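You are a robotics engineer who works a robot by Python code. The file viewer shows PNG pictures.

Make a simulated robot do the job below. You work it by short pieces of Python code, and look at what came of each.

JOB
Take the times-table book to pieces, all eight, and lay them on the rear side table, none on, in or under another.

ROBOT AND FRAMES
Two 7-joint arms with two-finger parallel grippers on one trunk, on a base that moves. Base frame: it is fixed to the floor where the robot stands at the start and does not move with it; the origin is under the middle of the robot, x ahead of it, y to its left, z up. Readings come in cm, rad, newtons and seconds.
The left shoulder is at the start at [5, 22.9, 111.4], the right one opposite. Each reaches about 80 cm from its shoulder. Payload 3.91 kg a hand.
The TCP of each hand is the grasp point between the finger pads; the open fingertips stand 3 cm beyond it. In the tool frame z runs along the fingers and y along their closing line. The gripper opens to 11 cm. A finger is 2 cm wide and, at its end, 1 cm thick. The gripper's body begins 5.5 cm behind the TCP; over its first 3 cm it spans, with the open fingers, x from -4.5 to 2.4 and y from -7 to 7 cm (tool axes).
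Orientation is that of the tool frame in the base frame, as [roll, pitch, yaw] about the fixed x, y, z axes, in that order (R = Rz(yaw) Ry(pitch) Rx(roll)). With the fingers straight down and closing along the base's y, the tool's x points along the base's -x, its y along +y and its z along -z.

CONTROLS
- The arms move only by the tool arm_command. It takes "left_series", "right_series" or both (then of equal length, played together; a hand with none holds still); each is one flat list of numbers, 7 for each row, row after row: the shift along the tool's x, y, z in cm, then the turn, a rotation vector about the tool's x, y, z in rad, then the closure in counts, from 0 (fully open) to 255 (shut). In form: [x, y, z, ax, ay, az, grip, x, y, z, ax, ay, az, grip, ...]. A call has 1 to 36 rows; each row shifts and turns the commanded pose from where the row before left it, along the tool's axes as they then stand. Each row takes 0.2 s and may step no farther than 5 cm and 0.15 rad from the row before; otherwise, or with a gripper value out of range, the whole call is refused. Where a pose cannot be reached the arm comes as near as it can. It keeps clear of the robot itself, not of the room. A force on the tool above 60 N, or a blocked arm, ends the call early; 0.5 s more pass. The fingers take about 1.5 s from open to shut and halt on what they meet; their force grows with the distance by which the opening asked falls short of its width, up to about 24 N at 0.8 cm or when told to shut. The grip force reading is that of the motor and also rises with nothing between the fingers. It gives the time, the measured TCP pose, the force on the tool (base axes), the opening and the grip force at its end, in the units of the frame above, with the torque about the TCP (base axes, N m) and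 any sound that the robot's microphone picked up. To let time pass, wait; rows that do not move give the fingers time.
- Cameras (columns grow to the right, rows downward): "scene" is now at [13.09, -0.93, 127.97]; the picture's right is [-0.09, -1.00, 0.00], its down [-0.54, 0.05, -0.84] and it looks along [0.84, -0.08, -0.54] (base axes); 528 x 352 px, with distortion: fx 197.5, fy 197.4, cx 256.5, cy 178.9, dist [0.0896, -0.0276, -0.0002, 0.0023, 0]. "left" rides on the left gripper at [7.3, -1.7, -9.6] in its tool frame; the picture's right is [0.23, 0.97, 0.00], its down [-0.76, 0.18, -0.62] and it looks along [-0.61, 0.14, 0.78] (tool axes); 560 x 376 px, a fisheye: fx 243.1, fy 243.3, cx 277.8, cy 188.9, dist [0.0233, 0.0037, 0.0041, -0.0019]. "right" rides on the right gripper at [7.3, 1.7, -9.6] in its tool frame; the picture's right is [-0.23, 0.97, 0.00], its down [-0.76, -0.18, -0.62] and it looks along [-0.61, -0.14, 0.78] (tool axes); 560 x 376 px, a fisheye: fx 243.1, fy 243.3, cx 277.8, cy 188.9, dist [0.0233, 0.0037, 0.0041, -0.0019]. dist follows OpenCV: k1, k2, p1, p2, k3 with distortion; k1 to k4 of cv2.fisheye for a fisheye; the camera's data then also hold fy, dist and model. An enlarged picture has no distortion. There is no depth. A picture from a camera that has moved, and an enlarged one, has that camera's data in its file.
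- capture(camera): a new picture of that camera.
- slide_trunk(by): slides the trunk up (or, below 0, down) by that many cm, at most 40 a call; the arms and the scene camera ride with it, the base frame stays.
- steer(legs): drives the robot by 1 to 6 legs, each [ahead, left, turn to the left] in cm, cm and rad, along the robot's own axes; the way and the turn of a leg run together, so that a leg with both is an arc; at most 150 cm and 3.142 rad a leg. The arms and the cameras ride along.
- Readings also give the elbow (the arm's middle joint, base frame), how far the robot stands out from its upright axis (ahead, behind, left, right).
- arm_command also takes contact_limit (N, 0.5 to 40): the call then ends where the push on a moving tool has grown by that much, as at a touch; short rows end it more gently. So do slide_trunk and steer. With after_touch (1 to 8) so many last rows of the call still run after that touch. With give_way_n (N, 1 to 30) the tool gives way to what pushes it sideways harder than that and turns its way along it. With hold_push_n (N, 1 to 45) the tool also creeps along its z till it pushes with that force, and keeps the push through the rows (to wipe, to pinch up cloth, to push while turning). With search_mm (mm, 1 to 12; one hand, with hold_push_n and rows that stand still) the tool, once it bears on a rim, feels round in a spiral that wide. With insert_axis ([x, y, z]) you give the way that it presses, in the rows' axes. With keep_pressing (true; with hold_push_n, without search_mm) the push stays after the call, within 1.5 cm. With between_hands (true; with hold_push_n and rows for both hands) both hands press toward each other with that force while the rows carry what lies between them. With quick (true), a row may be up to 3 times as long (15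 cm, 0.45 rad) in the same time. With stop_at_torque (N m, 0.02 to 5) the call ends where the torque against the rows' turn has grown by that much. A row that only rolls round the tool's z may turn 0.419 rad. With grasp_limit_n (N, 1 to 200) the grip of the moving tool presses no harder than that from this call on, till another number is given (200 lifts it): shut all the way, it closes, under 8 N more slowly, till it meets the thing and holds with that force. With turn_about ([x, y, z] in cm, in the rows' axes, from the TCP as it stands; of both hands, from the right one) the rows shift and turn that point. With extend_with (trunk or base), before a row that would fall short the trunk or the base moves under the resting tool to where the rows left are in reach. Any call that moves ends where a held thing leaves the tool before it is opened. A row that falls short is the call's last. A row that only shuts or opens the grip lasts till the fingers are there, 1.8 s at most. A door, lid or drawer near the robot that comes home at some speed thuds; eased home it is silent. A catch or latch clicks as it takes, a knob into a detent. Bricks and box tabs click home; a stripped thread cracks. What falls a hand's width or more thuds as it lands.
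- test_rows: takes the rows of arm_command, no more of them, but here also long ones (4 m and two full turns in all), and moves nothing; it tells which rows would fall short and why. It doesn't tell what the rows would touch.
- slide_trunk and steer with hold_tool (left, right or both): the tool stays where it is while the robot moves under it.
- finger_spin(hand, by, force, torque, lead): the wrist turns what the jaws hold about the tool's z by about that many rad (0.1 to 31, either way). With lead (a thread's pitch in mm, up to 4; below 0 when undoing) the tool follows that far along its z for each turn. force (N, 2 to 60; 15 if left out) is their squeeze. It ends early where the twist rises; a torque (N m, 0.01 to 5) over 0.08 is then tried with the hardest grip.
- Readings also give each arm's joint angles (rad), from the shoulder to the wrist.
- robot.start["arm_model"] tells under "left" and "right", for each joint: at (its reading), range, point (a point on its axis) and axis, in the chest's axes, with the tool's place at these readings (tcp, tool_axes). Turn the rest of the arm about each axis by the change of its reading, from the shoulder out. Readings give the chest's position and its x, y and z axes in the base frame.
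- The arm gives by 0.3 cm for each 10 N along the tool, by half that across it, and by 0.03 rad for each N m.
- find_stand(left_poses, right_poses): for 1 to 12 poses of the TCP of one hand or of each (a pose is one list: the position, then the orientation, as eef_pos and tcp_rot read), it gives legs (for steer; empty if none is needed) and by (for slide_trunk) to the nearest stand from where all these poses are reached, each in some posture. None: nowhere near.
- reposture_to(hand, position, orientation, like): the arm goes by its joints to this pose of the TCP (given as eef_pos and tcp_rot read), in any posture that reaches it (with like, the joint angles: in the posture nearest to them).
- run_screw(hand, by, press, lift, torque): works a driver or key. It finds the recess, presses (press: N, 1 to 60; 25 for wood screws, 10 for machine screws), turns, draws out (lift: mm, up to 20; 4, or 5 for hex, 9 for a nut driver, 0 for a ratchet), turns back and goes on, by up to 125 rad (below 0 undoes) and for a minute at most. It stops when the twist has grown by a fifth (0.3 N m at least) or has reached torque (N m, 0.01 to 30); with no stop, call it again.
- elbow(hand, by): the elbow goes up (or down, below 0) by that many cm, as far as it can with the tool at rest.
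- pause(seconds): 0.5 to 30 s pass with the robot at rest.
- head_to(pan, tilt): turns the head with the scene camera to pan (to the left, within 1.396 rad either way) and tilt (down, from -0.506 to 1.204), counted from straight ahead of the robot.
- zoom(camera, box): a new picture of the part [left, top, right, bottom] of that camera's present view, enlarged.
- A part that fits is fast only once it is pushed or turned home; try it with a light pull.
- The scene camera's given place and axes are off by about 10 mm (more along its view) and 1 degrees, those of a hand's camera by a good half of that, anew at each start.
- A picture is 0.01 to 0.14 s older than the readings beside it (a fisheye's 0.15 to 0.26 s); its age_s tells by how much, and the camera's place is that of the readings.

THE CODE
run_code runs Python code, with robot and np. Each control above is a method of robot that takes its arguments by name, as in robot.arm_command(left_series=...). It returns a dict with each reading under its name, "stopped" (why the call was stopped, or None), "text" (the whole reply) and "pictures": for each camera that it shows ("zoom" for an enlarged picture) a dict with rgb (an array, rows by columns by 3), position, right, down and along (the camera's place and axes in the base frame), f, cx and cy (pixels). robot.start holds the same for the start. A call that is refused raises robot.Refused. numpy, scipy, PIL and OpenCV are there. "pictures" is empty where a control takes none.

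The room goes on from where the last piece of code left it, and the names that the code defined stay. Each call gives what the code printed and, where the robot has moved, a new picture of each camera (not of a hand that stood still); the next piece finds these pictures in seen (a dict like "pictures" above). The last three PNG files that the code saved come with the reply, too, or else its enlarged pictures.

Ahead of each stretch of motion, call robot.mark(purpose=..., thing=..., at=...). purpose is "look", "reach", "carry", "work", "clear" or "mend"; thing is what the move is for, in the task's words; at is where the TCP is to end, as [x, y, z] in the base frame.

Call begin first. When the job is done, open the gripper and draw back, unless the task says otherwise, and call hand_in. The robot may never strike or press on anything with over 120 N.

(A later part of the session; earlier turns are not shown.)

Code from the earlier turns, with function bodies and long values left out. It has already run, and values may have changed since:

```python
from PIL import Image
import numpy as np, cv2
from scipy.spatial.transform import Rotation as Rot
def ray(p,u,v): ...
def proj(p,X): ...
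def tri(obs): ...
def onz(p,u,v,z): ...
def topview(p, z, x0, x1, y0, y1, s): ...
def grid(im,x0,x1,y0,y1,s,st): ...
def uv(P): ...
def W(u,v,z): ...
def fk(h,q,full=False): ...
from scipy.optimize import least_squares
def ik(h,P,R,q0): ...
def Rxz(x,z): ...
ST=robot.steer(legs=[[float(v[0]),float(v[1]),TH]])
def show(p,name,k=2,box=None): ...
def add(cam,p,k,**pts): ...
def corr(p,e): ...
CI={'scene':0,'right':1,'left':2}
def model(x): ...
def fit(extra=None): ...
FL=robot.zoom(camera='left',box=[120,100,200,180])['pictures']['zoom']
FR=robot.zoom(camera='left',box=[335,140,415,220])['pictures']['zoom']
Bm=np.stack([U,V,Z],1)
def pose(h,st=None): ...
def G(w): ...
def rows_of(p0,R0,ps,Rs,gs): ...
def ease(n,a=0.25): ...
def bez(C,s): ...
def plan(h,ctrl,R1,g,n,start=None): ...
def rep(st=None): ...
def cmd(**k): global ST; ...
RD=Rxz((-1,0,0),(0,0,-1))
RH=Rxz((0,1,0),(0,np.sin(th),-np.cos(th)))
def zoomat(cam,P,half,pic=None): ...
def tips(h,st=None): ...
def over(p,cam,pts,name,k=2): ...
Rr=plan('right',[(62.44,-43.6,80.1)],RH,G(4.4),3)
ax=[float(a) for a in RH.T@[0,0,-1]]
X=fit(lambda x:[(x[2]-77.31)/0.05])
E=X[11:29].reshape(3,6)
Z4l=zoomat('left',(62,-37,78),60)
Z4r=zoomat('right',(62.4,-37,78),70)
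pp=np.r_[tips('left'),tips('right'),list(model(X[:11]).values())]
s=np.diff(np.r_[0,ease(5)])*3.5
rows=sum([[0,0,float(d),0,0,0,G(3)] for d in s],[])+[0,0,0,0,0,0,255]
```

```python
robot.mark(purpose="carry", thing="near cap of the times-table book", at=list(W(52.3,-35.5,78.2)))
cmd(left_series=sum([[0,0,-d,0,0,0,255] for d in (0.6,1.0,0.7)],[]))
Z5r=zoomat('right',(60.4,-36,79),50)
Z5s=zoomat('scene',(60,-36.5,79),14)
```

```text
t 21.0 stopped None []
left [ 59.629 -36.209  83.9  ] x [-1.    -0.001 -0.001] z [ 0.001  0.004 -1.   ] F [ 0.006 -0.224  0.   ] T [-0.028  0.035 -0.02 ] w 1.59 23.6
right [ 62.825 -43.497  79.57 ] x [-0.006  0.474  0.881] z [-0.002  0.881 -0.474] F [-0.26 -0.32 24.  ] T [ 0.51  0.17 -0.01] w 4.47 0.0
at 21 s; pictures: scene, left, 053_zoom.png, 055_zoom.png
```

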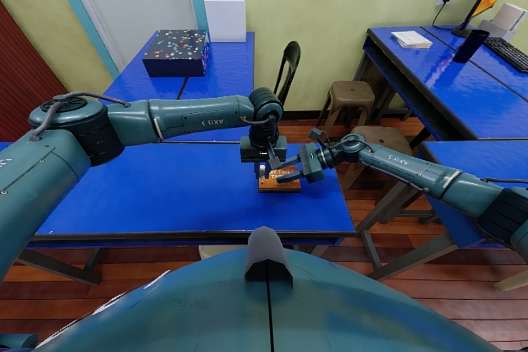

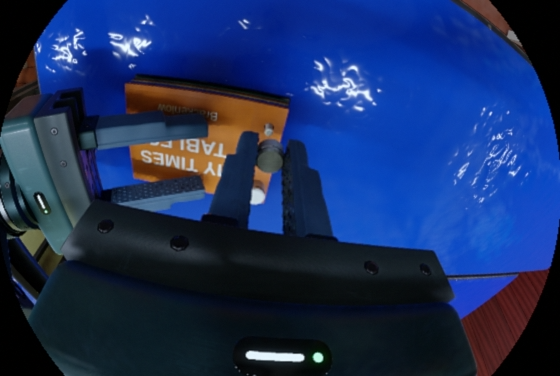

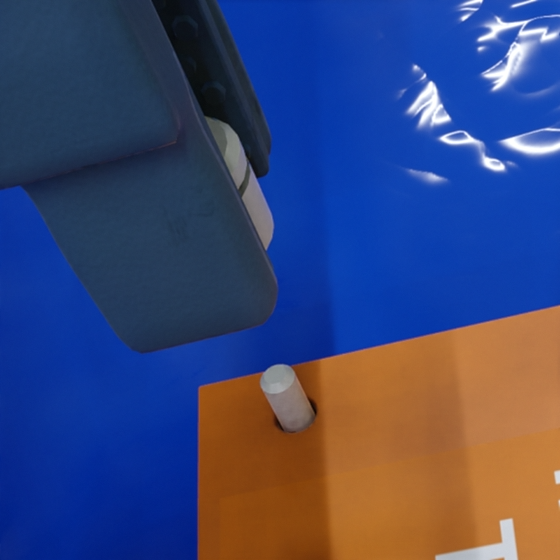

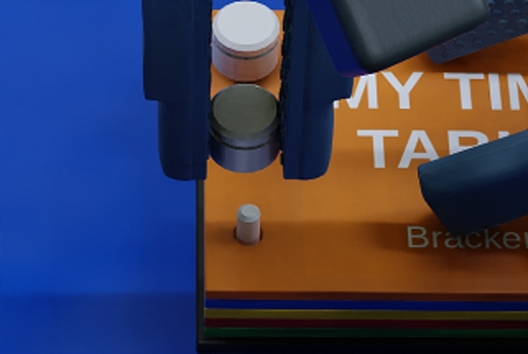

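```python
cmd(left_series=plan('left',[(52.3,-36,84),(52.3,-36,79.0)],RD,255,6))
cmd(left_series=[0,0,0.15,0,0,0,255]*8,contact_limit=2.5)
Z6l=zoomat('left',(52.3,-36,76),45)
Z6s=zoomat('scene',(53,-36.5,76),20)
```

```text
t 22.8 stopped None []
left [ 52.263 -36.124  79.01 ] x [-1.    -0.001 -0.001] z [ 0.001  0.004 -1.   ] F [0.036 0.314 0.3  ] T [ 0.041 -0.03   0.   ] w 1.59 23.9
right [ 62.821 -43.506  79.57 ] x [-0.006  0.474  0.881] z [-0.002  0.881 -0.474] F [ 0.32 -0.26 23.6 ] T [ 0.505  0.206 -0.01 ] w 4.45 0.1
t 25.1 stopped stopped in row 8 (left hand): the force on the tool changed by as much as was asked; the commanded pose now lies on the row's line, as far along as the tool got []
left [ 52.288 -36.069  78.01 ] x [-1.    -0.001 -0.001] z [ 0.001  0.004 -1.   ] F [-0.942  0.109  0.4  ] T [ 0.005 -0.013  0.03 ] w 1.59 24.0
right [ 62.821 -43.506  79.57 ] x [-0.006  0.474  0.881] z [-0.002  0.881 -0.474] F [-0.266 -0.097 23.3  ] T [0.509 0.215 0.02 ] w 4.45 0.1
at 25 s; pictures: scene, left, 060_zoom.png, 062_zoom.png
```

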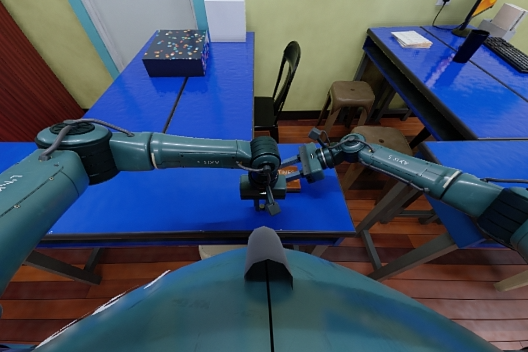

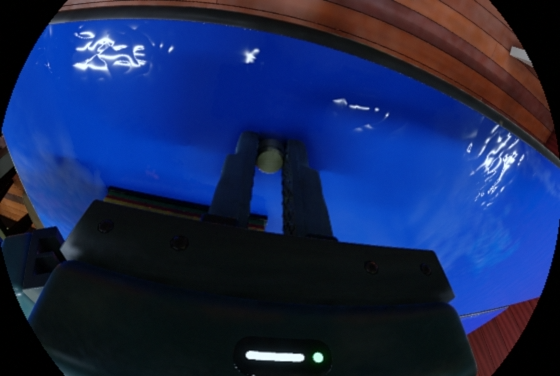

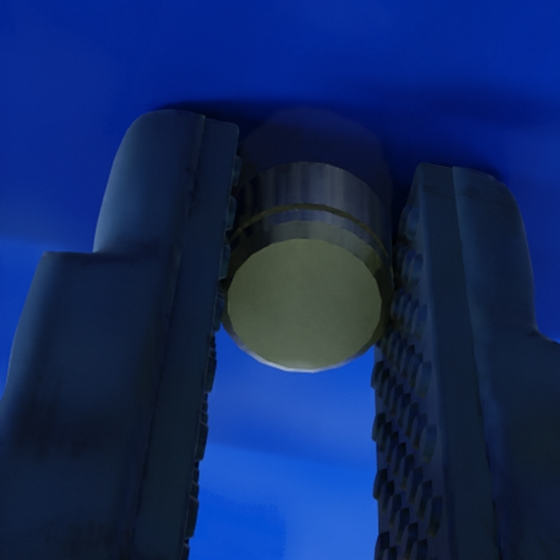

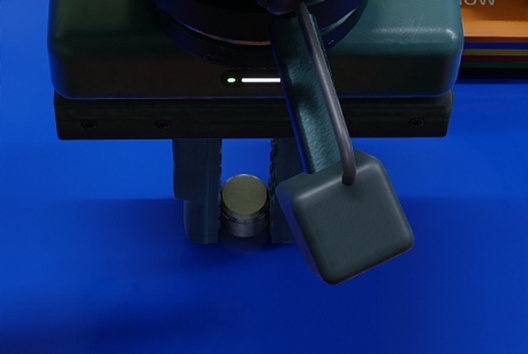

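```python
robot.mark(purpose="clear", thing="near cap of the times-table book", at=list(W(52.3,-36,82)))
cmd(left_series=[0,0,0,0,0,0,G(3)])
robot.mark(purpose="reach", thing="far cap of the times-table book", at=list(W(65.26,-36.22,80.55)))
cmd(left_series=plan('left',[(52.3,-36.1,86),(52.3,-36.1,84),(65.26,-36.22,84),(65.26,-36.22,85),(65.26,-36.22,80.55)],RD,G(3),10))
Z6l=zoomat('left',(65.26,-36.2,78),45)
```

```text
t 25.6 stopped None []
left [ 52.331 -35.979  78.05 ] x [-1.     0.003  0.   ] z [-0.    -0.005 -1.   ] F [-0.308 -0.187  0.7  ] T [0.012 0.05  0.03 ] w 3.01 0.4
right [ 62.821 -43.506  79.57 ] x [-0.006  0.474  0.881] z [-0.002  0.881 -0.474] F [-0.054  0.356 23.7  ] T [0.527 0.206 0.   ] w 4.45 0.1
t 28.0 stopped None []
left [ 65.542 -36.146  80.55 ] x [-1.    -0.001 -0.   ] z [-0.     0.003 -1.   ] F [ 0.278 -0.35   0.1  ] T [ 0.016  0.059 -0.02 ] w 3.0 0.1
right [ 62.821 -43.506  79.57 ] x [-0.006  0.474  0.881] z [-0.002  0.881 -0.474] F [ 0.688 -0.653 23.8  ] T [ 0.518  0.188 -0.01 ] w 4.46 0.0
at 28 s; pictures: scene, left, 067_zoom.png
```

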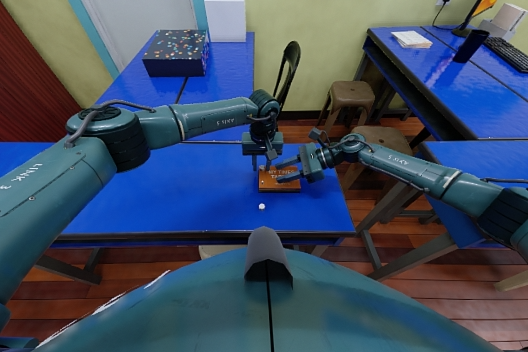

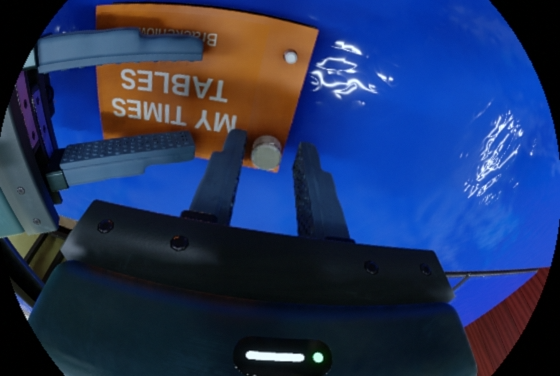

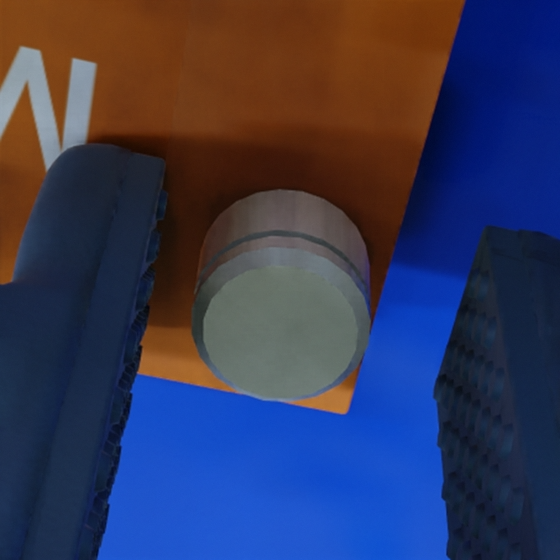

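```python
cmd(left_series=[0.2,-0.1,0,0,0,0,255, 0,0,0,0,0,0,255, 0,0,0,0,0,0,255])
if ST['left_gripper_force']>20 and 1.4<ST['left_grip_width']<1.8:
    robot.mark(purpose="work", thing="far cap of the times-table book", at=list(W(65.26,-36.22,82.4)))
    cmd(left_series=[0,0,-0.2,0,0,0,255]*5+[0,0,-0.45,0,0,0,255]*2,contact_limit=16)
Z7r=zoomat('right',(64,-36,79),60)
Lr=plan('left',[(65.3,-36.2,84),(70.5,-34,84),(70.5,-34,78.8)],RD,255,6)
print(robot.test_rows(left_series=Lr+[0,0,1,0,0,0,255])['text'])
ch=uv(ST['chest position']);print(ik('left',np.array((70.5,-34,78))-ch,RD,np.array(ST['left_joint angles'])))
```

```text
t 28.7 stopped None []
left [ 65.153 -36.339  80.53 ] x [-1.    -0.002 -0.002] z [ 0.002 -0.001 -1.   ] F [ 0.011 -2.102  0.   ] T [-0.067 -0.002 -0.02 ] w 1.6 23.6
right [ 62.826 -43.519  79.56 ] x [-0.006  0.474  0.881] z [-0.002  0.881 -0.474] F [-0.121 -0.495 23.6  ] T [0.514 0.202 0.04 ] w 4.46 0.1
t 30.5 stopped None ['heard: pop']
left [ 64.973 -36.299  82.58 ] x [-1.    -0.004 -0.002] z [ 0.002  0.002 -1.   ] F [-1.106 -0.477 -0.2  ] T [ 0.023 -0.022 -0.01 ] w 1.59 23.5
right [ 62.838 -43.469  79.57 ] x [-0.006  0.474  0.881] z [-0.004  0.881 -0.474] F [-1.057 -0.61  24.6  ] T [0.514 0.179 0.02 ] w 4.46 0.1
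every row is in reach
(array([ 1.317, -0.066, -1.605,  0.646, -1.712,  1.359, -2.41 ]), np.float64(0.0010399403387326308))
at 31 s; pictures: scene, left, 072_zoom.png
```

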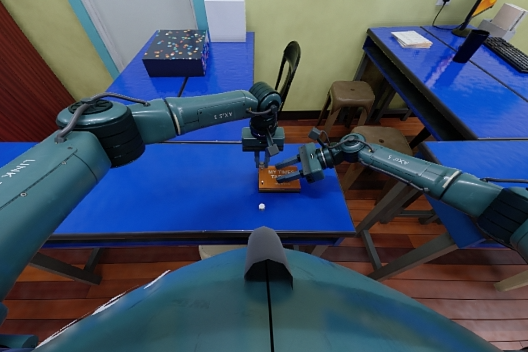

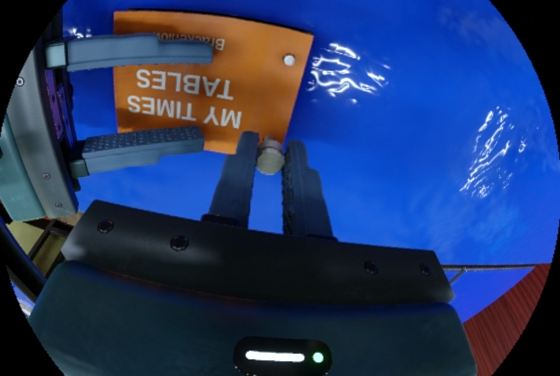

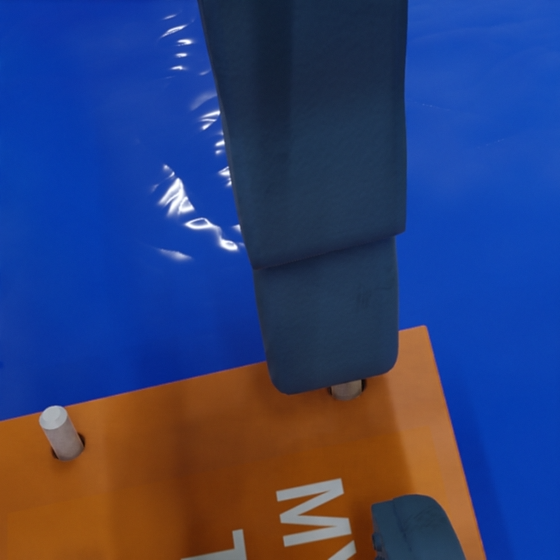

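```python
robot.mark(purpose="carry", thing="far cap of the times-table book", at=list(W(70.7,-34,78.1)))
Lr=plan('left',[(65.3,-36.2,84),(70.7,-34,84),(70.7,-34,83),(70.7,-34,78.8)],RD,255,8)
Rr=plan('right',[(62.8,-43.5,83.5),(62.8,-44,83.5),(62.5,-57,83.2)],RH,G(4.4),8)
cmd(left_series=Lr,right_series=Rr)
cmd(left_series=[0,0,0.15,0,0,0,255]*8,contact_limit=2.5)
Z6l=zoomat('left',(70.7,-34,76),45)
```

```text
t 33.2 stopped None []
left [ 70.815 -33.929  78.64 ] x [-1.    -0.004 -0.   ] z [-0.     0.002 -1.   ] F [0.302 0.411 0.6  ] T [-0.04   0.008 -0.01 ] w 1.59 24.0
right [ 62.342 -56.77   82.21 ] x [0.006 0.526 0.851] z [-0.005  0.851 -0.526] F [-0.544  0.254  0.5  ] T [-0.027  0.013  0.03 ] w 4.46 0.1
t 35.1 stopped stopped in row 7 (left hand): the force on the tool changed by as much as was asked; the commanded pose now lies on the row's line, as far along as the tool got []
left [ 70.766 -34.083  77.95 ] x [-1.    -0.004 -0.   ] z [-0.     0.002 -1.   ] F [-0.127 -0.272 -0.1  ] T [0.004 0.009 0.02 ] w 1.59 23.8
right [ 62.342 -56.77   82.18 ] x [0.006 0.525 0.851] z [-0.007  0.851 -0.525] F [ 0.991 -0.242 -0.3  ] T [-0.005  0.013  0.   ] w 4.46 0.1
at 35 s; pictures: scene, right, left, 078_zoom.png
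```

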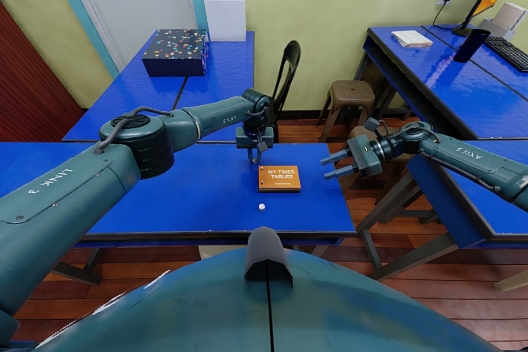

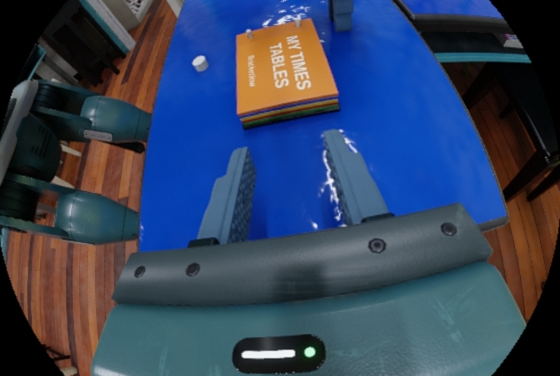

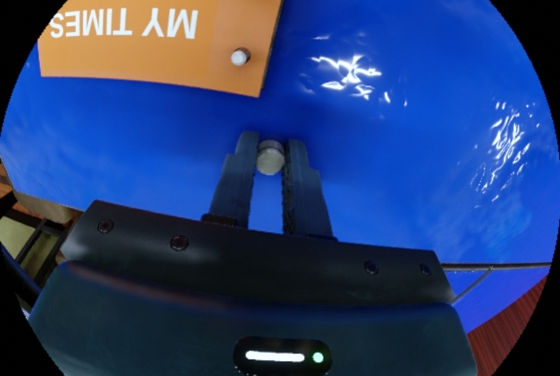

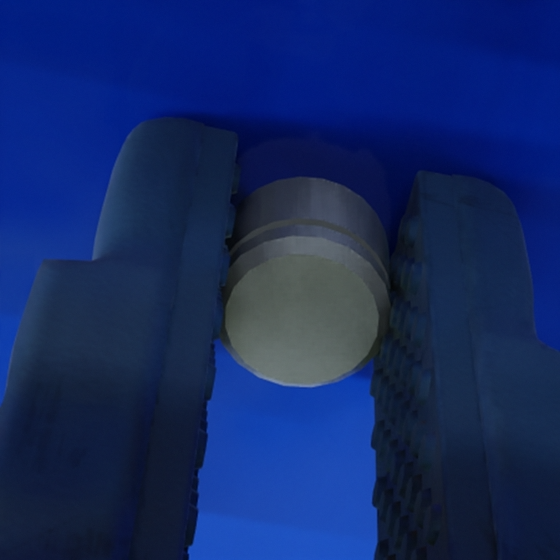

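```python
Z8=robot.zoom(camera='right',box=[225,10,350,135])['pictures']['zoom']
Z8a=robot.zoom(camera='right',box=[230,100,266,136])['pictures']['zoom']
Z8b=robot.zoom(camera='right',box=[312,84,348,120])['pictures']['zoom']
over(Z8,'right',np.array(list(model(X[:11]).values())),'a.png');show(Z8a,'b.png');show(Z8b,'c.png')
```

```text
at 35 s; pictures: a.png, b.png, c.png
```

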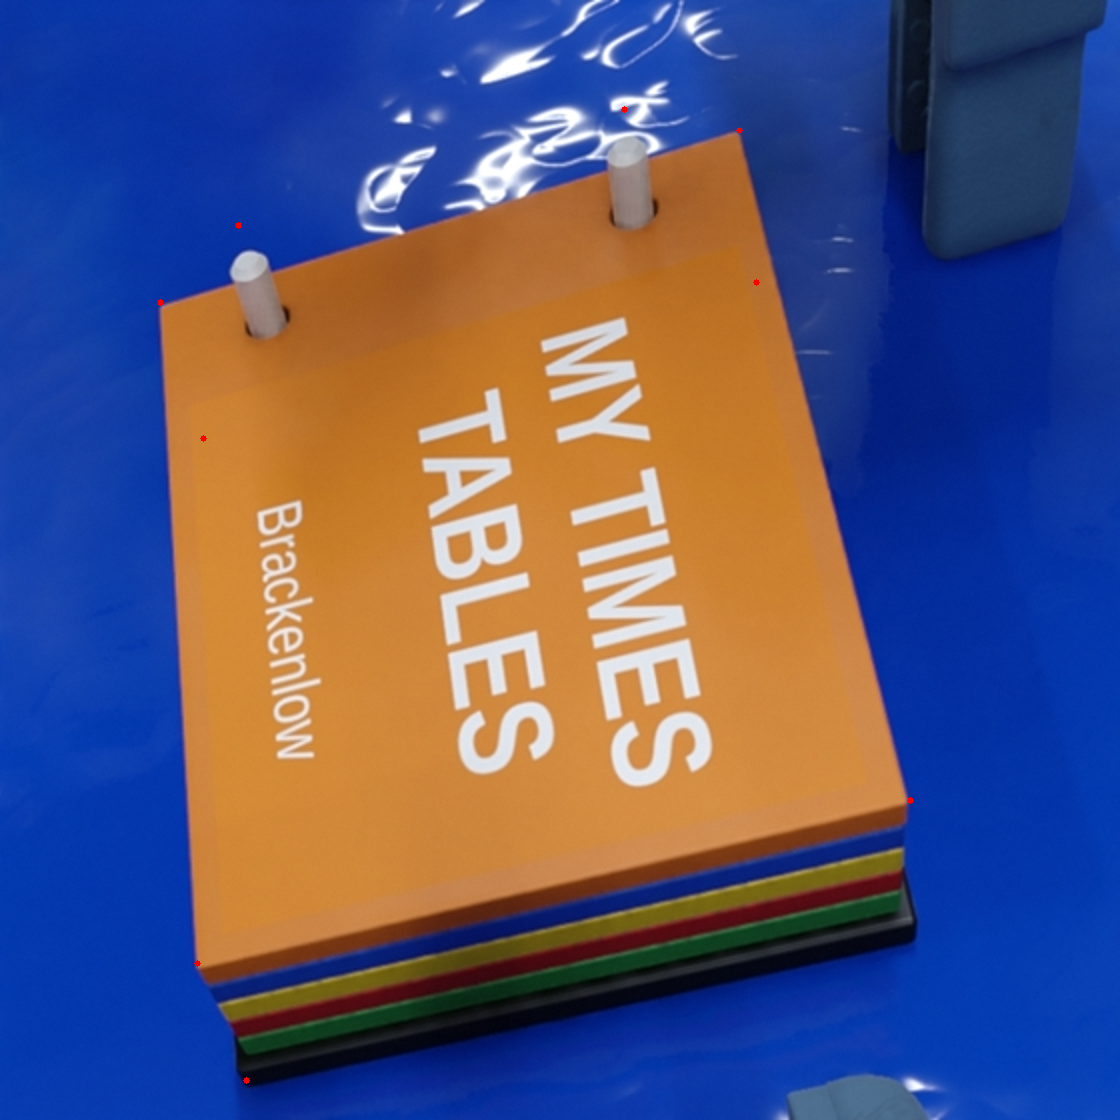

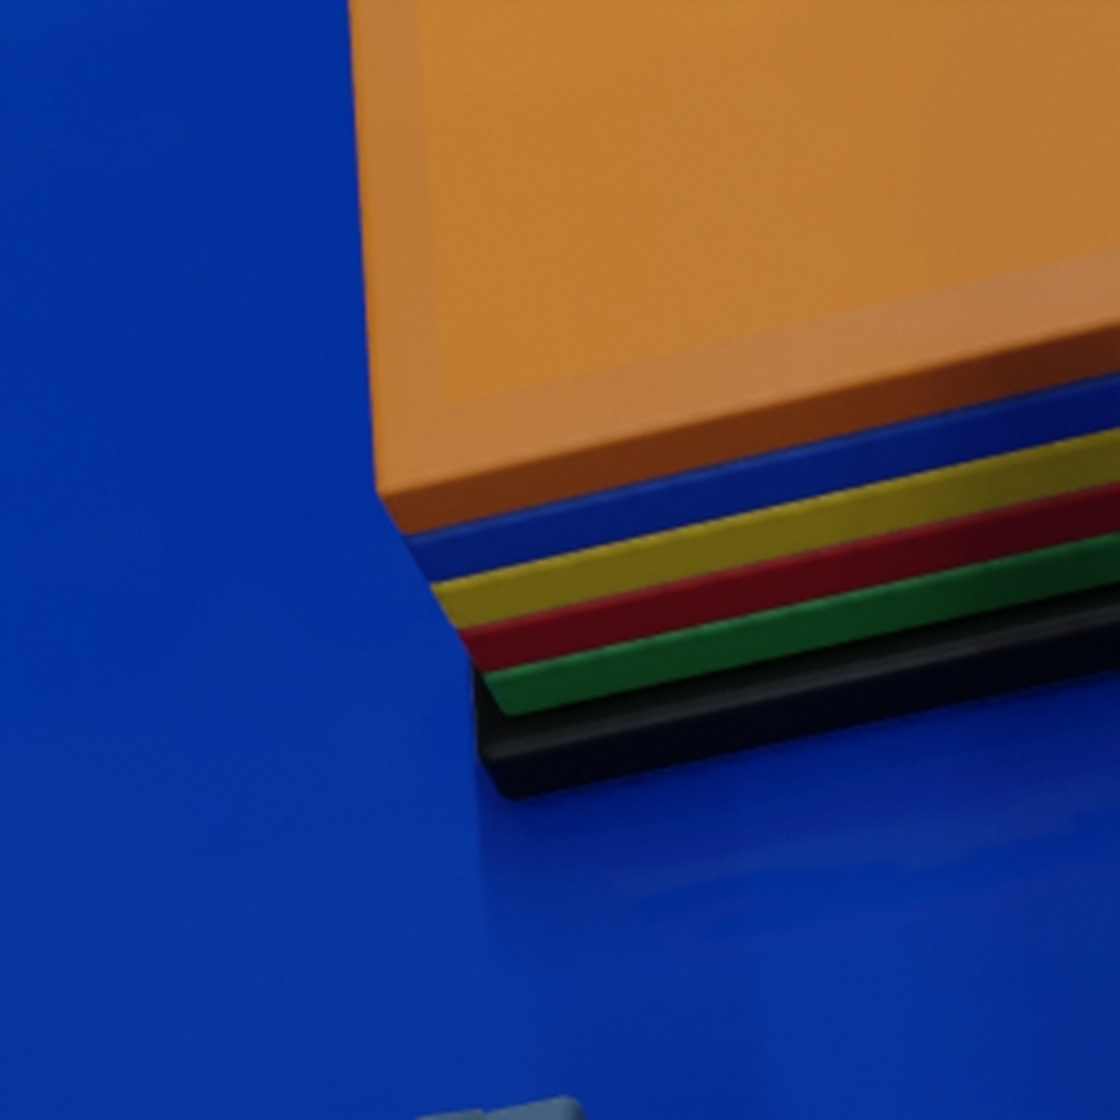

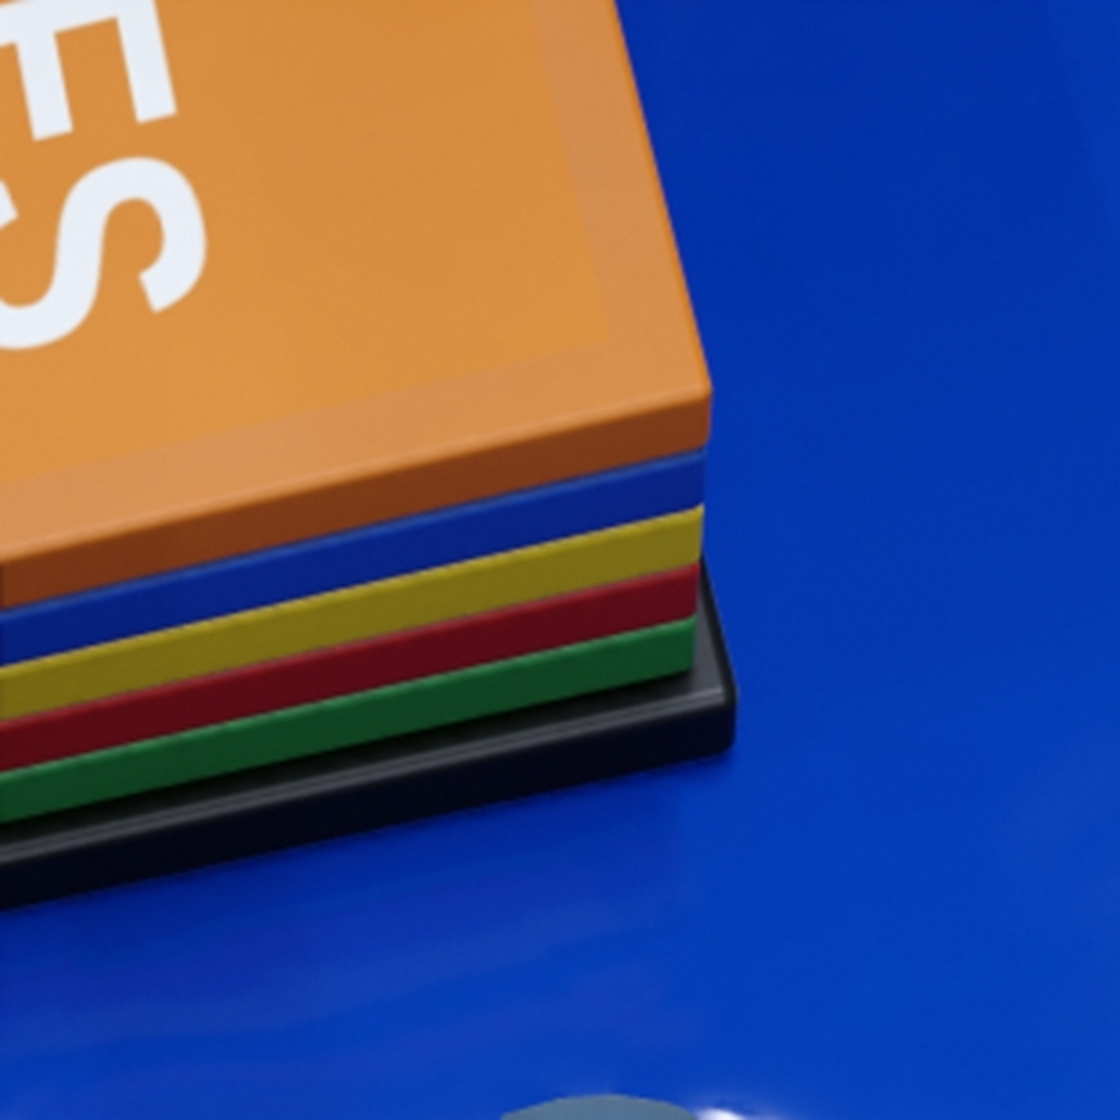

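```python
def onv(p,cam,a,b,v,k=2):
    o,d=ray(corr(p,E[CI[cam]]),(a+.5)/k-.5,(b+.5)/k-.5);o=uv(o);d=uv(d);return o+d*(v-o[1])/d[1]
for a,b in [(711,384),(708,446),(704,505),(700,562),(697,615),(693,668)]: print(onv(Z8b,'right',a,b,-47.63))
print(onv(Z8b,'right',734,750,-47.9))
for a,b in [(376,496),(403,540),(430,585),(456,630),(481,675),(505,717)]: print(onv(Z8a,'right',a,b,-47.6))
RP=Rxz((-0.004,-1,0),(0,0,-1))
robot.mark(purpose="clear", thing="far cap of the times-table book", at=list(W(70.7,-34,82)))
cmd(left_series=[0,0,0,0,0,0,G(3)])
p0,R0=pose('left')
n=15;s=ease(n)
ps=bez([p0,p0+[0,0,7],p0+[0,0,6],(62.4,-41.36,86),(62.4,-41.36,81.6)],s)
sr=np.r_[0,ease(14,0.17)];rv=Rot.from_matrix(R0.T@RP).as_rotvec()
Rs=[R0@Rot.from_rotvec(rv*a).as_matrix() for a in sr]
gs=[G(3)]*4+[G(10.4)]*11
Lr=rows_of(p0,R0,ps,Rs,gs)
print(np.c_[ps,sr*1.57],np.abs(np.array(Lr).reshape(-1,7)[:,5]).max())
t=robot.test_rows(left_series=Lr+[0,0,3.2,0,0,0,0]);print(t['text'])
```

```text
[ 66.836 -47.63   77.324]
[ 66.84  -47.63   76.914]
[ 66.84  -47.63   76.511]
[ 66.838 -47.63   76.107]
[ 66.84  -47.63   75.716]
[ 66.837 -47.63   75.312]
[ 67.006 -47.9    74.945]
[ 57.852 -47.6    77.205]
[ 57.858 -47.6    76.843]
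[ 57.862 -47.6    76.461]
[ 57.861 -47.6    76.069]
[ 57.855 -47.6    75.664]
[ 57.853 -47.6    75.273]
t 35.6 stopped None []
left [ 70.691 -33.959  78.09 ] x [-1.    -0.004 -0.   ] z [-0.     0.002 -1.   ] F [-0.2 -0.9  0. ] T [0.008 0.018 0.01 ] w 2.98 0.1
right [ 62.342 -56.77   82.19 ] x [0.006 0.526 0.851] z [-0.005  0.851 -0.526] F [ 0.731 -0.562  0.5  ] T [-0.031 -0.019 -0.02 ] w 4.46 0.1
[[ 70.691 -33.959  78.292   0.   ]
 [ 70.69  -33.96   78.898   0.028]
 [ 70.678 -33.97   79.907   0.113]
 [ 70.595 -34.045  81.316   0.247]
 [ 70.246 -34.356  82.746   0.382]
 [ 69.421 -35.093  83.752   0.516]
 [ 68.352 -36.047  84.226   0.651]
 [ 67.231 -37.048  84.408   0.785]
 [ 66.102 -38.056  84.407   0.919]
 [ 64.979 -39.058  84.242   1.054]
 [ 63.887 -40.033  83.862   1.188]
 [ 62.968 -40.853  83.183   1.323]
 [ 62.515 -41.257  82.387   1.457]
 [ 62.407 -41.354  81.802   1.542]
 [ 62.4   -41.36   81.6     1.57 ]] 0.13382819915258598
every row is in reach
at 36 s; pictures: scene, left
```

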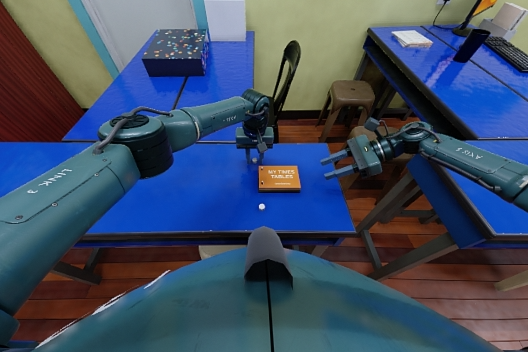

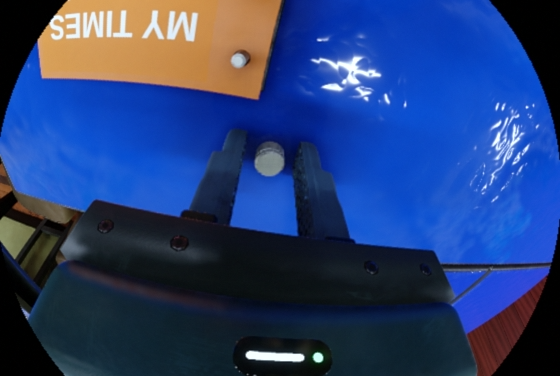

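```python
robot.mark(purpose="reach", thing="orange cover of the times-table book", at=list(W(62.4,-41.36,80.03)))
cmd(left_series=Lr)
pic=robot.capture(camera='right')['pictures']['right']
Z9=zoomat('right',(62.4,-41.4,77.5),68,pic)
over(Z9,'right',np.r_[tips('left'),list(model(X[:11]).values())],'a.png')
pl=robot.capture(camera='left')['pictures']['left']
Z9a=zoomat('left',(57.6,-41.4,77.8),30,pl);Z9b=zoomat('left',(67.2,-41.4,77.8),30,pl)
def edge(u): return np.array([W(u,v,77.32-0.4*k) for v in np.arange(-44.36,-38,1) for k in range(6)])
over(Z9a,'left',np.r_[tips('left'),edge(57.91)],'b.png');over(Z9b,'left',np.r_[tips('left'),edge(66.9)],'c.png')
```

```text
t 39.1 stopped None []
left [ 62.418 -41.32   81.58 ] x [-0.013 -1.     0.003] z [-0.001 -0.003 -1.   ] F [-0.641 -1.136 -0.2  ] T [ 0.027 -0.013 -0.01 ] w 10.47 0.0
right [ 62.342 -56.77   82.18 ] x [0.006 0.526 0.851] z [-0.005  0.851 -0.526] F [-0.054  0.356  1.   ] T [ 0.031  0.019 -0.01 ] w 4.46 0.0
at 39 s; pictures: scene, left, a.png, b.png, c.png
```

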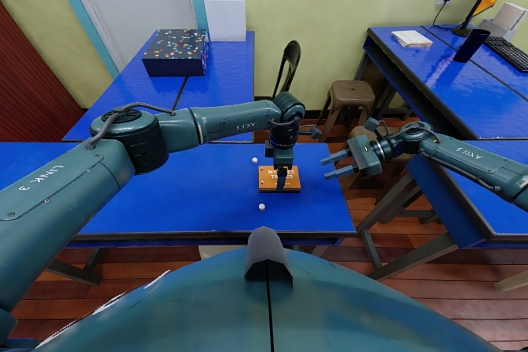

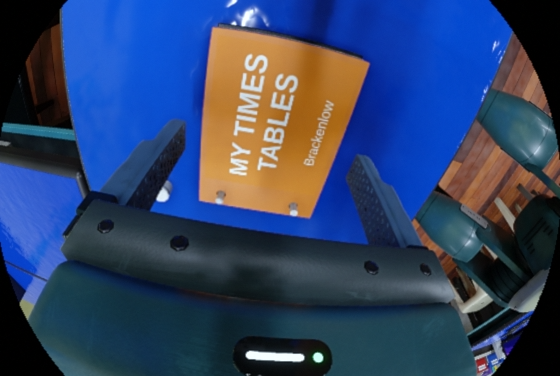

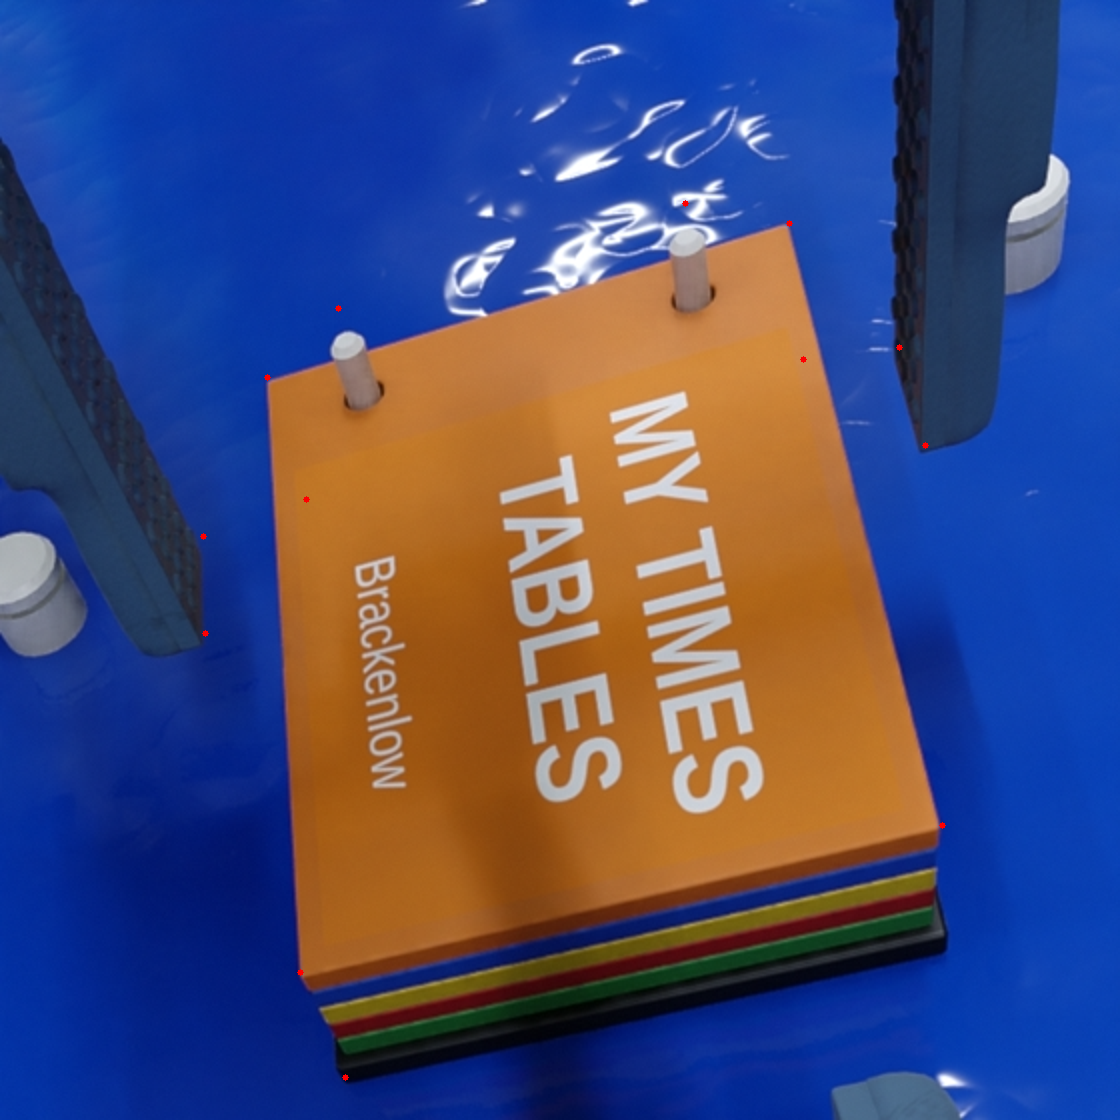

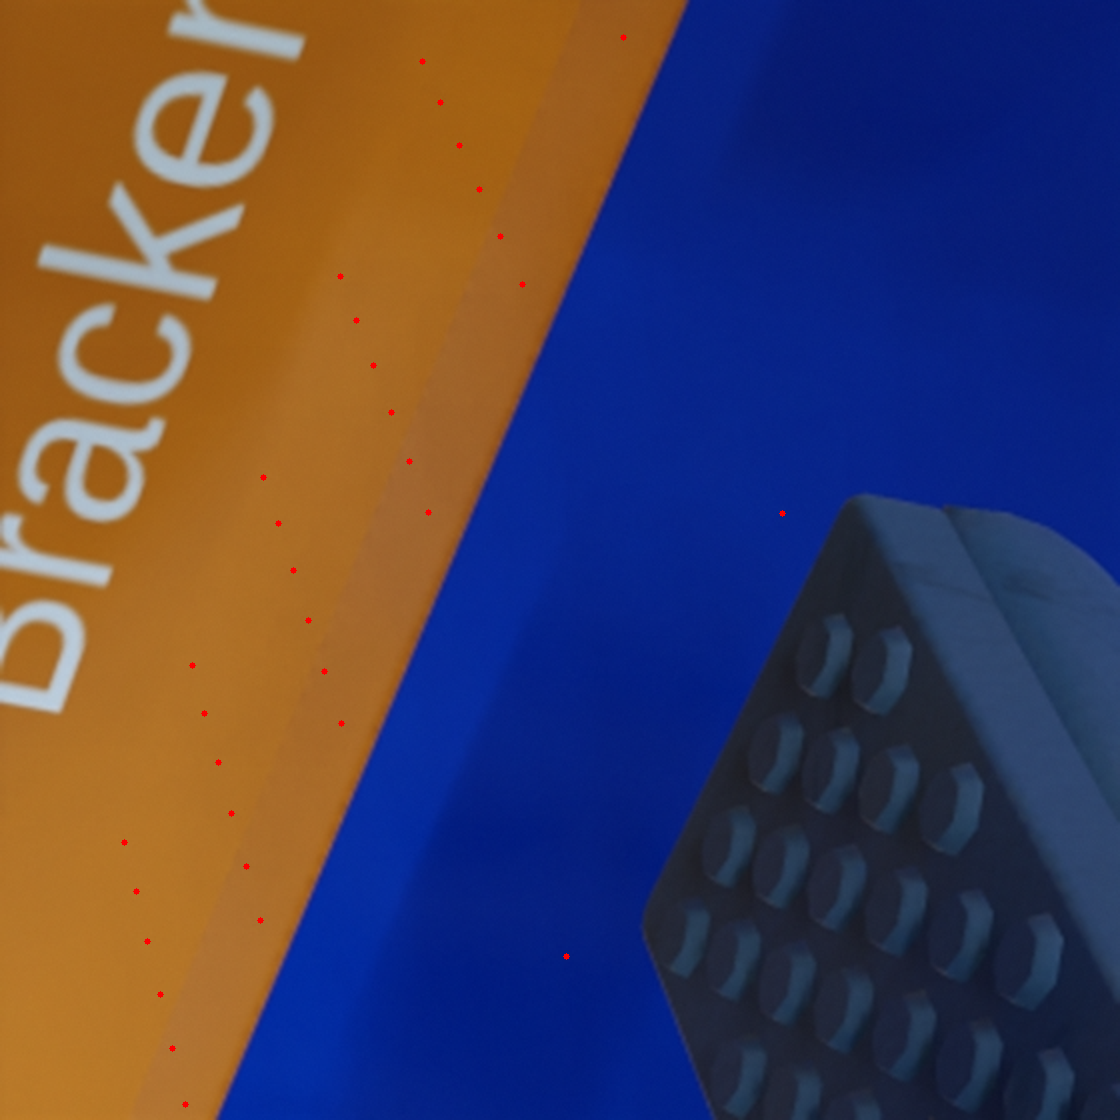

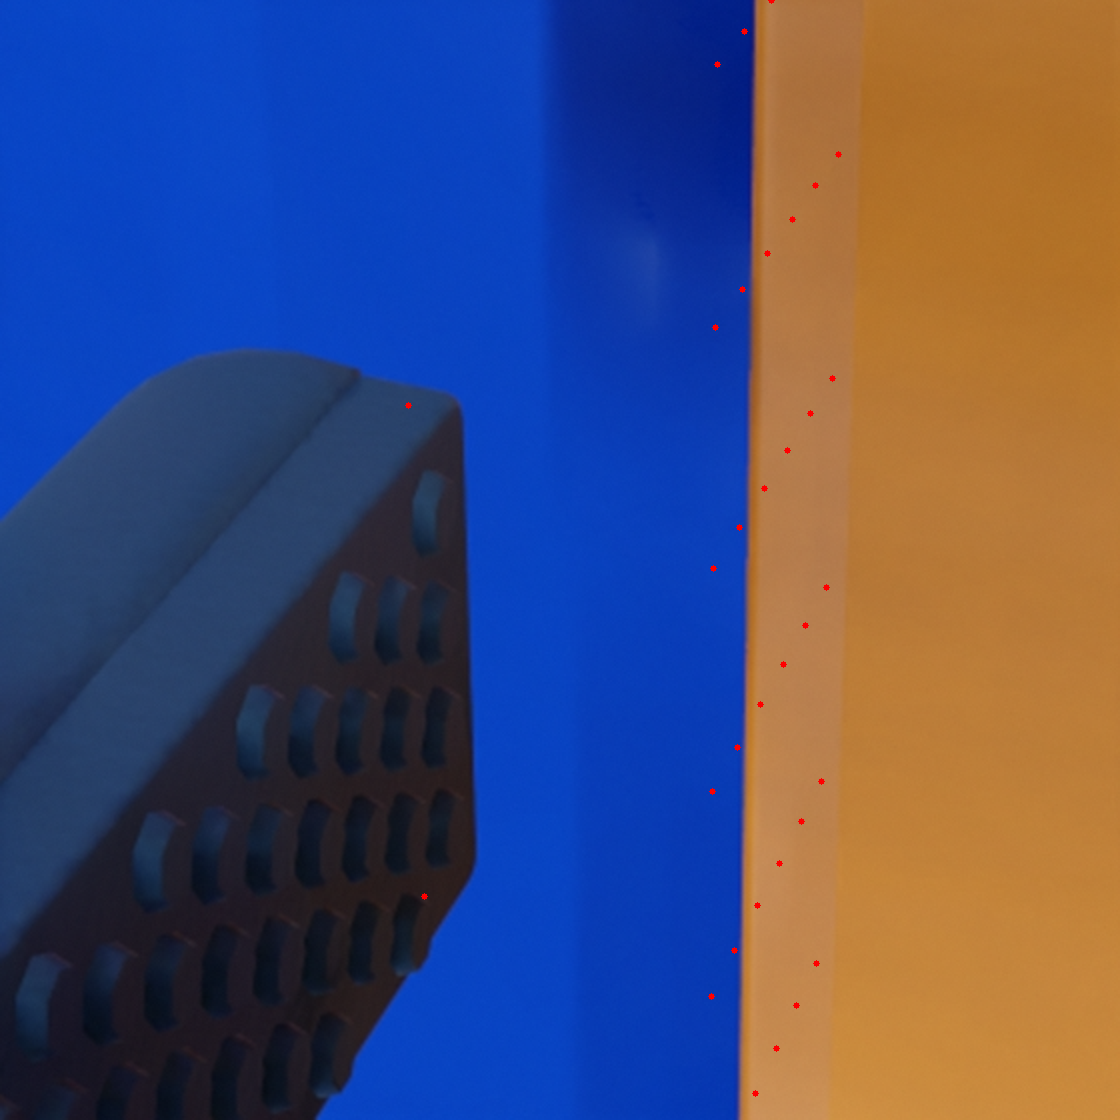

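```python
Z9c=robot.zoom(camera='left',box=[178,15,392,229])['pictures']['zoom']
show(Z9c,'a.png');print(Z9c['f'])
```

```text
493.3
at 39 s; pictures: a.png
```

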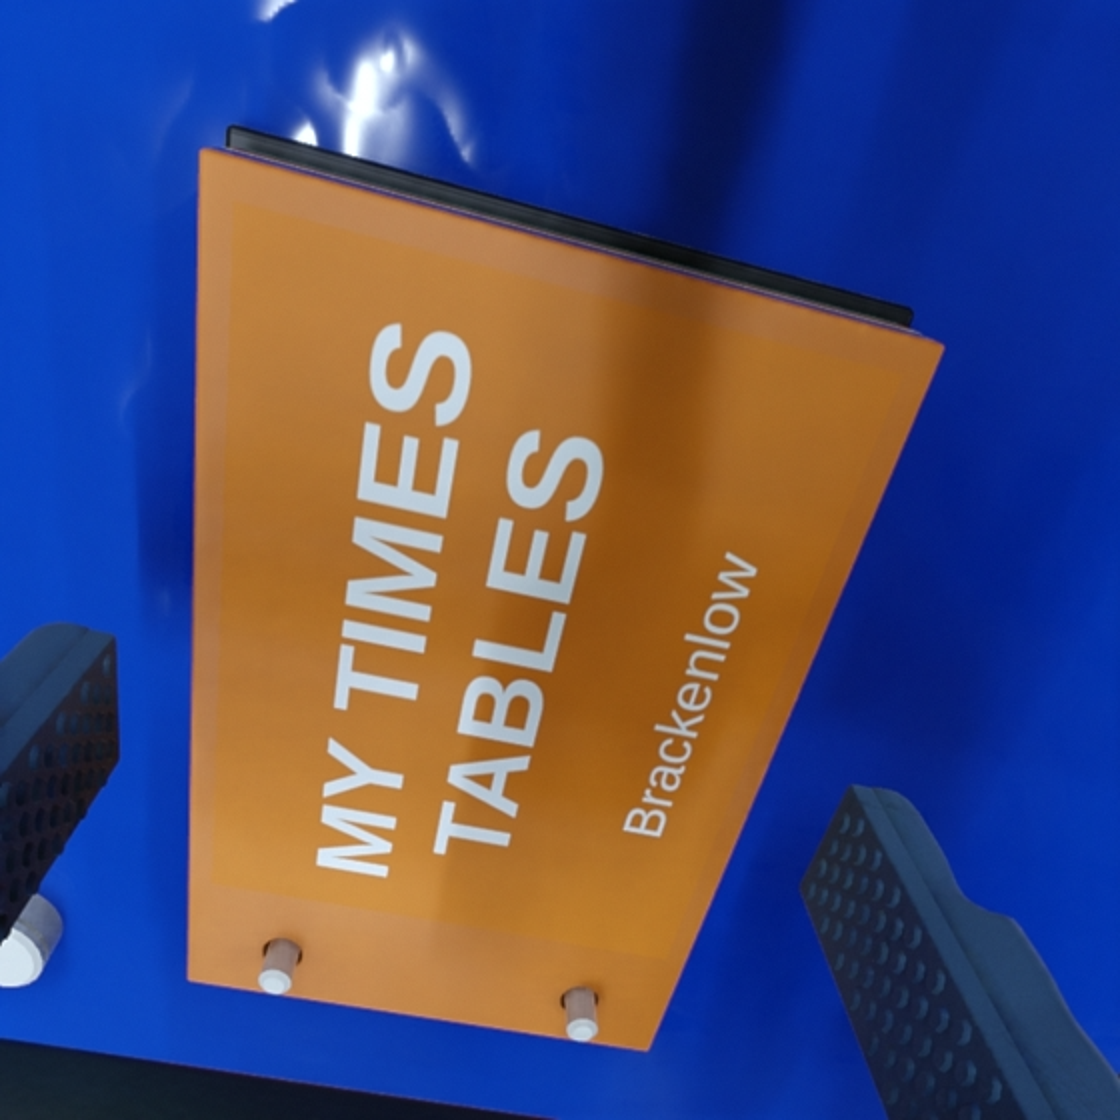

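```python
def nrm(p,a,b,k=2): return np.array([((a+.5)/k-.5-p['cx'])/p['f'],((b+.5)/k-.5-p['cy'])/p['f']])
# book frame: origin cover top centre, axes u,v,z
BK=dict(fl=(4.5,6.25,0),fr=(4.5,-6.25,0),nl=(-4.5,6.25,0),nr=(-4.5,-6.25,0))
oL=[(BK['fr'],nrm(Z9c,199,147)),(BK['nr'],nrm(Z9c,945,345)),(BK['nl'],nrm(Z9c,649,1051.5)),(BK['fl'],nrm(Z9c,187.5,980.5))]
oR=[(BK['fr'],nrm(Z9,940,827)),(BK['nr'],nrm(Z9,301,977)),(BK['nl'],nrm(Z9,267,380)),(BK['fl'],nrm(Z9,788,225)),((4.5,-6.25,-2),nrm(Z9,932,925)),((-4.5,-6.25,-2),nrm(Z9,347,1055))]
tL=[(10.47,1,1,nrm(Z9a,853,491)),(10.47,-1,1,nrm(Z9a,638,926)),(10.47,1,-1,nrm(Z9b,462,395)),(10.47,-1,-1,nrm(Z9b,476,871)),
    (11.01,1,1,nrm(FR,165,134,1)),(11.01,-1,1,nrm(FR,90,280,1)),(11.01,1,-1,nrm(FL,441,200,1)),(11.01,-1,-1,nrm(FL,448,359,1)),
    (2.95,1,-1,nrm(Z4l,551,351)),(2.95,1,1,nrm(Z4l,1011,446)),(2.95,-1,1,nrm(Z4l,934,690))]
tR=[(10.47,1,-1,nrm(Z9,921,451)),(10.47,1,1,nrm(Z9,202,646))]
def T6(x): return Rot.from_rotvec(x[3:]).as_matrix(),x[:3]
Rc0=np.array([[0.2283,0.9736,0],[-0.7612,0.1788,-0.6234],[-0.6071,0.142,0.7819]]).T
p,R=pose('left');c0=np.array([62.4,-41.36,77.32])
Rr_=Bm.T@np.stack([Z9['right'],Z9['down'],Z9['along']],1)
x0=np.r_[7.3,-1.7,-9.6,Rot.from_matrix(Rc0).as_rotvec(),p-c0,Rot.from_matrix(R).as_rotvec(),uv(Z9['position'])-c0,Rot.from_matrix(Rr_).as_rotvec(),0.05,1.0]
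def f(x):
    Rc,pc=T6(x[:6]);Rt,pt=T6(x[6:12]);Rq,pq=T6(x[12:18]);r=[]
    pr=lambda c:c[:2]/c[2]
    for P,o in oL: r+=list(pr(Rc.T@(Rt.T@(np.array(P)-pt)-pc))-o)
    for P,o in oR: r+=list(pr(Rq.T@(np.array(P)-pq))-o)
    for w,sx,sy,o in tL: r+=list(pr(Rc.T@(np.array([sx*x[19],sy*(w/2+x[18]),3])-pc))-o)
    for w,sx,sy,o in tR: r+=list(pr(Rq.T@(Rt@np.array([sx*x[19],sy*(w/2+x[18]),3])+pt-pq))-o)
    return np.r_[np.array(r)/0.001,Rot.from_matrix(Rt@R.T).as_rotvec()[:2]/0.002]
o=least_squares(f,x0);sd=np.sqrt(np.diag(np.linalg.inv(o.jac.T@o.jac)))
print(o.x[:6],x0[:6]);print('tool in book',o.x[6:9],sd[6:9],'reading',x0[6:9]);print(T6(o.x[6:12])[0]);print(o.x[18:],o.cost,np.abs(o.fun).max())
CAL=o.x.copy()
```

```text
[ 7.119 -1.174 -9.92  -0.562 -0.449  1.299] [ 7.3   -1.7   -9.6   -0.568 -0.45   1.286]
tool in book [-0.064  0.201  4.056] [0.011 0.019 0.024] reading [0.018 0.04  4.26 ]
[[-0.006 -1.    -0.   ]
 [-1.     0.006 -0.003]
 [ 0.003 -0.    -1.   ]]
[0.088 0.984] 16.299425327189933 3.745985067164642
at 39 s; pictures: none, as the robot has not moved
```

```python
from scipy.ndimage import map_coordinates, gaussian_filter1d
Rc,pc=T6(CAL[:6])
def ptool(p,Pt):
    c=(np.atleast_2d(Pt)-pc)@Rc;return np.stack([p['f']*c[:,0]/c[:,2]+p['cx'],p['f']*c[:,1]/c[:,2]+p['cy']],1)
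def pagefit(p,pt,R,name='a.png',wins=(12,6,3),free=0.004):
    # pt: TCP in the page frame (guess), R: tool axes there
    x=np.r_[pt,0,0,0];im=p['rgb'].astype(float)
    def pj(x,P): return ptool(p,(np.array(P)-x[:3])@(Rot.from_rotvec(x[3:]).as_matrix()@R))
    ed=[('fl','fr'),('nl','nr'),('nl','fl')]
    for wn in wins:
        obs=[]
        for a,b in ed:
            A,B=np.array(BK[a]),np.array(BK[b]);ab=pj(x,[A,B]);d=ab[1]-ab[0];nn=np.array([-d[1],d[0]])/np.linalg.norm(d)
            ts=np.linspace(.03,.97,40)
            if b=='fl': ts=ts[(abs(ts-.19)>.07)&(abs(ts-.81)>.07)]
            for t in ts:
                c=pj(x,[A+(B-A)*t])[0];ss=np.arange(-wn,wn+.01,.25);q=c+ss[:,None]*nn
                if q.min()<0 or q.max()>559: continue
                pr=np.stack([map_coordinates(im[...,k],[q[:,1],q[:,0]],order=1) for k in range(3)],1)
                g=np.linalg.norm(gaussian_filter1d(pr,3,axis=0,order=1),axis=1);obs.append((A,B,q[g.argmax()]))
        def f(x):
            r=[]
            for A,B,q in obs:
                ab=pj(x,[A,B]);d=ab[1]-ab[0];r.append((d[0]*(q-ab[0])[1]-d[1]*(q-ab[0])[0])/np.linalg.norm(d))
            return np.r_[r,x[3:5]/free]
        o=least_squares(f,x,loss='cauchy',f_scale=0.7 if wn<10 else 2);x=o.x
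    v=np.array(Image.fromarray(p['rgb']).resize((1120,1120),Image.BICUBIC))
    for _,_,q in obs: cv2.circle(v,(int(2*q[0]+1),int(2*q[1]+1)),1,(255,255,255),-1)
    for q in pj(x,list(BK.values())): cv2.circle(v,(int(2*q[0]+1),int(2*q[1]+1)),4,(255,0,0),1)
    Image.fromarray(v).save(name)
    Rt=Rot.from_rotvec(x[3:]).as_matrix()@R
    print('TCP in page',x[:3],'tip depth %.2f'%(3-x[2]),'x',Rt[:,0],'z',Rt[:,2],'med res %.2f'%np.median(np.abs(o.fun)))
    return x[:3],Rt
def lz(): return robot.zoom(camera='left',box=[168,12,402,246])['pictures']['zoom']
pagefit(Z9c,CAL[6:9],pose('left')[1])
cmd(left_series=sum([[0.15*k,-0.06*k,1.36*k,0,0,0,G(10.4)] for k in (0.4,0.4,0.2)],[]))
pagefit(lz(),(0,0,2.7),pose('left')[1])
Zs=zoomat('scene',(57.5,-41.4,77),10);show(Zs,'b.png')
Zr=zoomat('right',(62.4,-41.4,77.5),68);show(Zr,'c.png')
```

```text
TCP in page [-0.067  0.195  4.046] tip depth -1.05 x [-0.005 -1.     0.002] z [-0.001 -0.002 -1.   ] med res 0.02
t 40.0 stopped None []
left [ 62.52  -41.456  80.22 ] x [-0.012 -1.     0.001] z [-0.002 -0.001 -1.   ] F [ 0.719 -0.115  0.   ] T [0.004 0.031 0.   ] w 10.47 0.0
right [ 62.342 -56.77   82.18 ] x [0.006 0.526 0.851] z [-0.005  0.851 -0.526] F [-0.821  0.604 -0.5  ] T [-0.022 -0.001  0.04 ] w 4.46 0.0
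TCP in page [0.042 0.093 2.903] tip depth 0.10 x [-0.005 -1.     0.001] z [-0.002 -0.001 -1.   ] med res 0.01
at 40 s; pictures: scene, left, a.png, b.png, c.png
```

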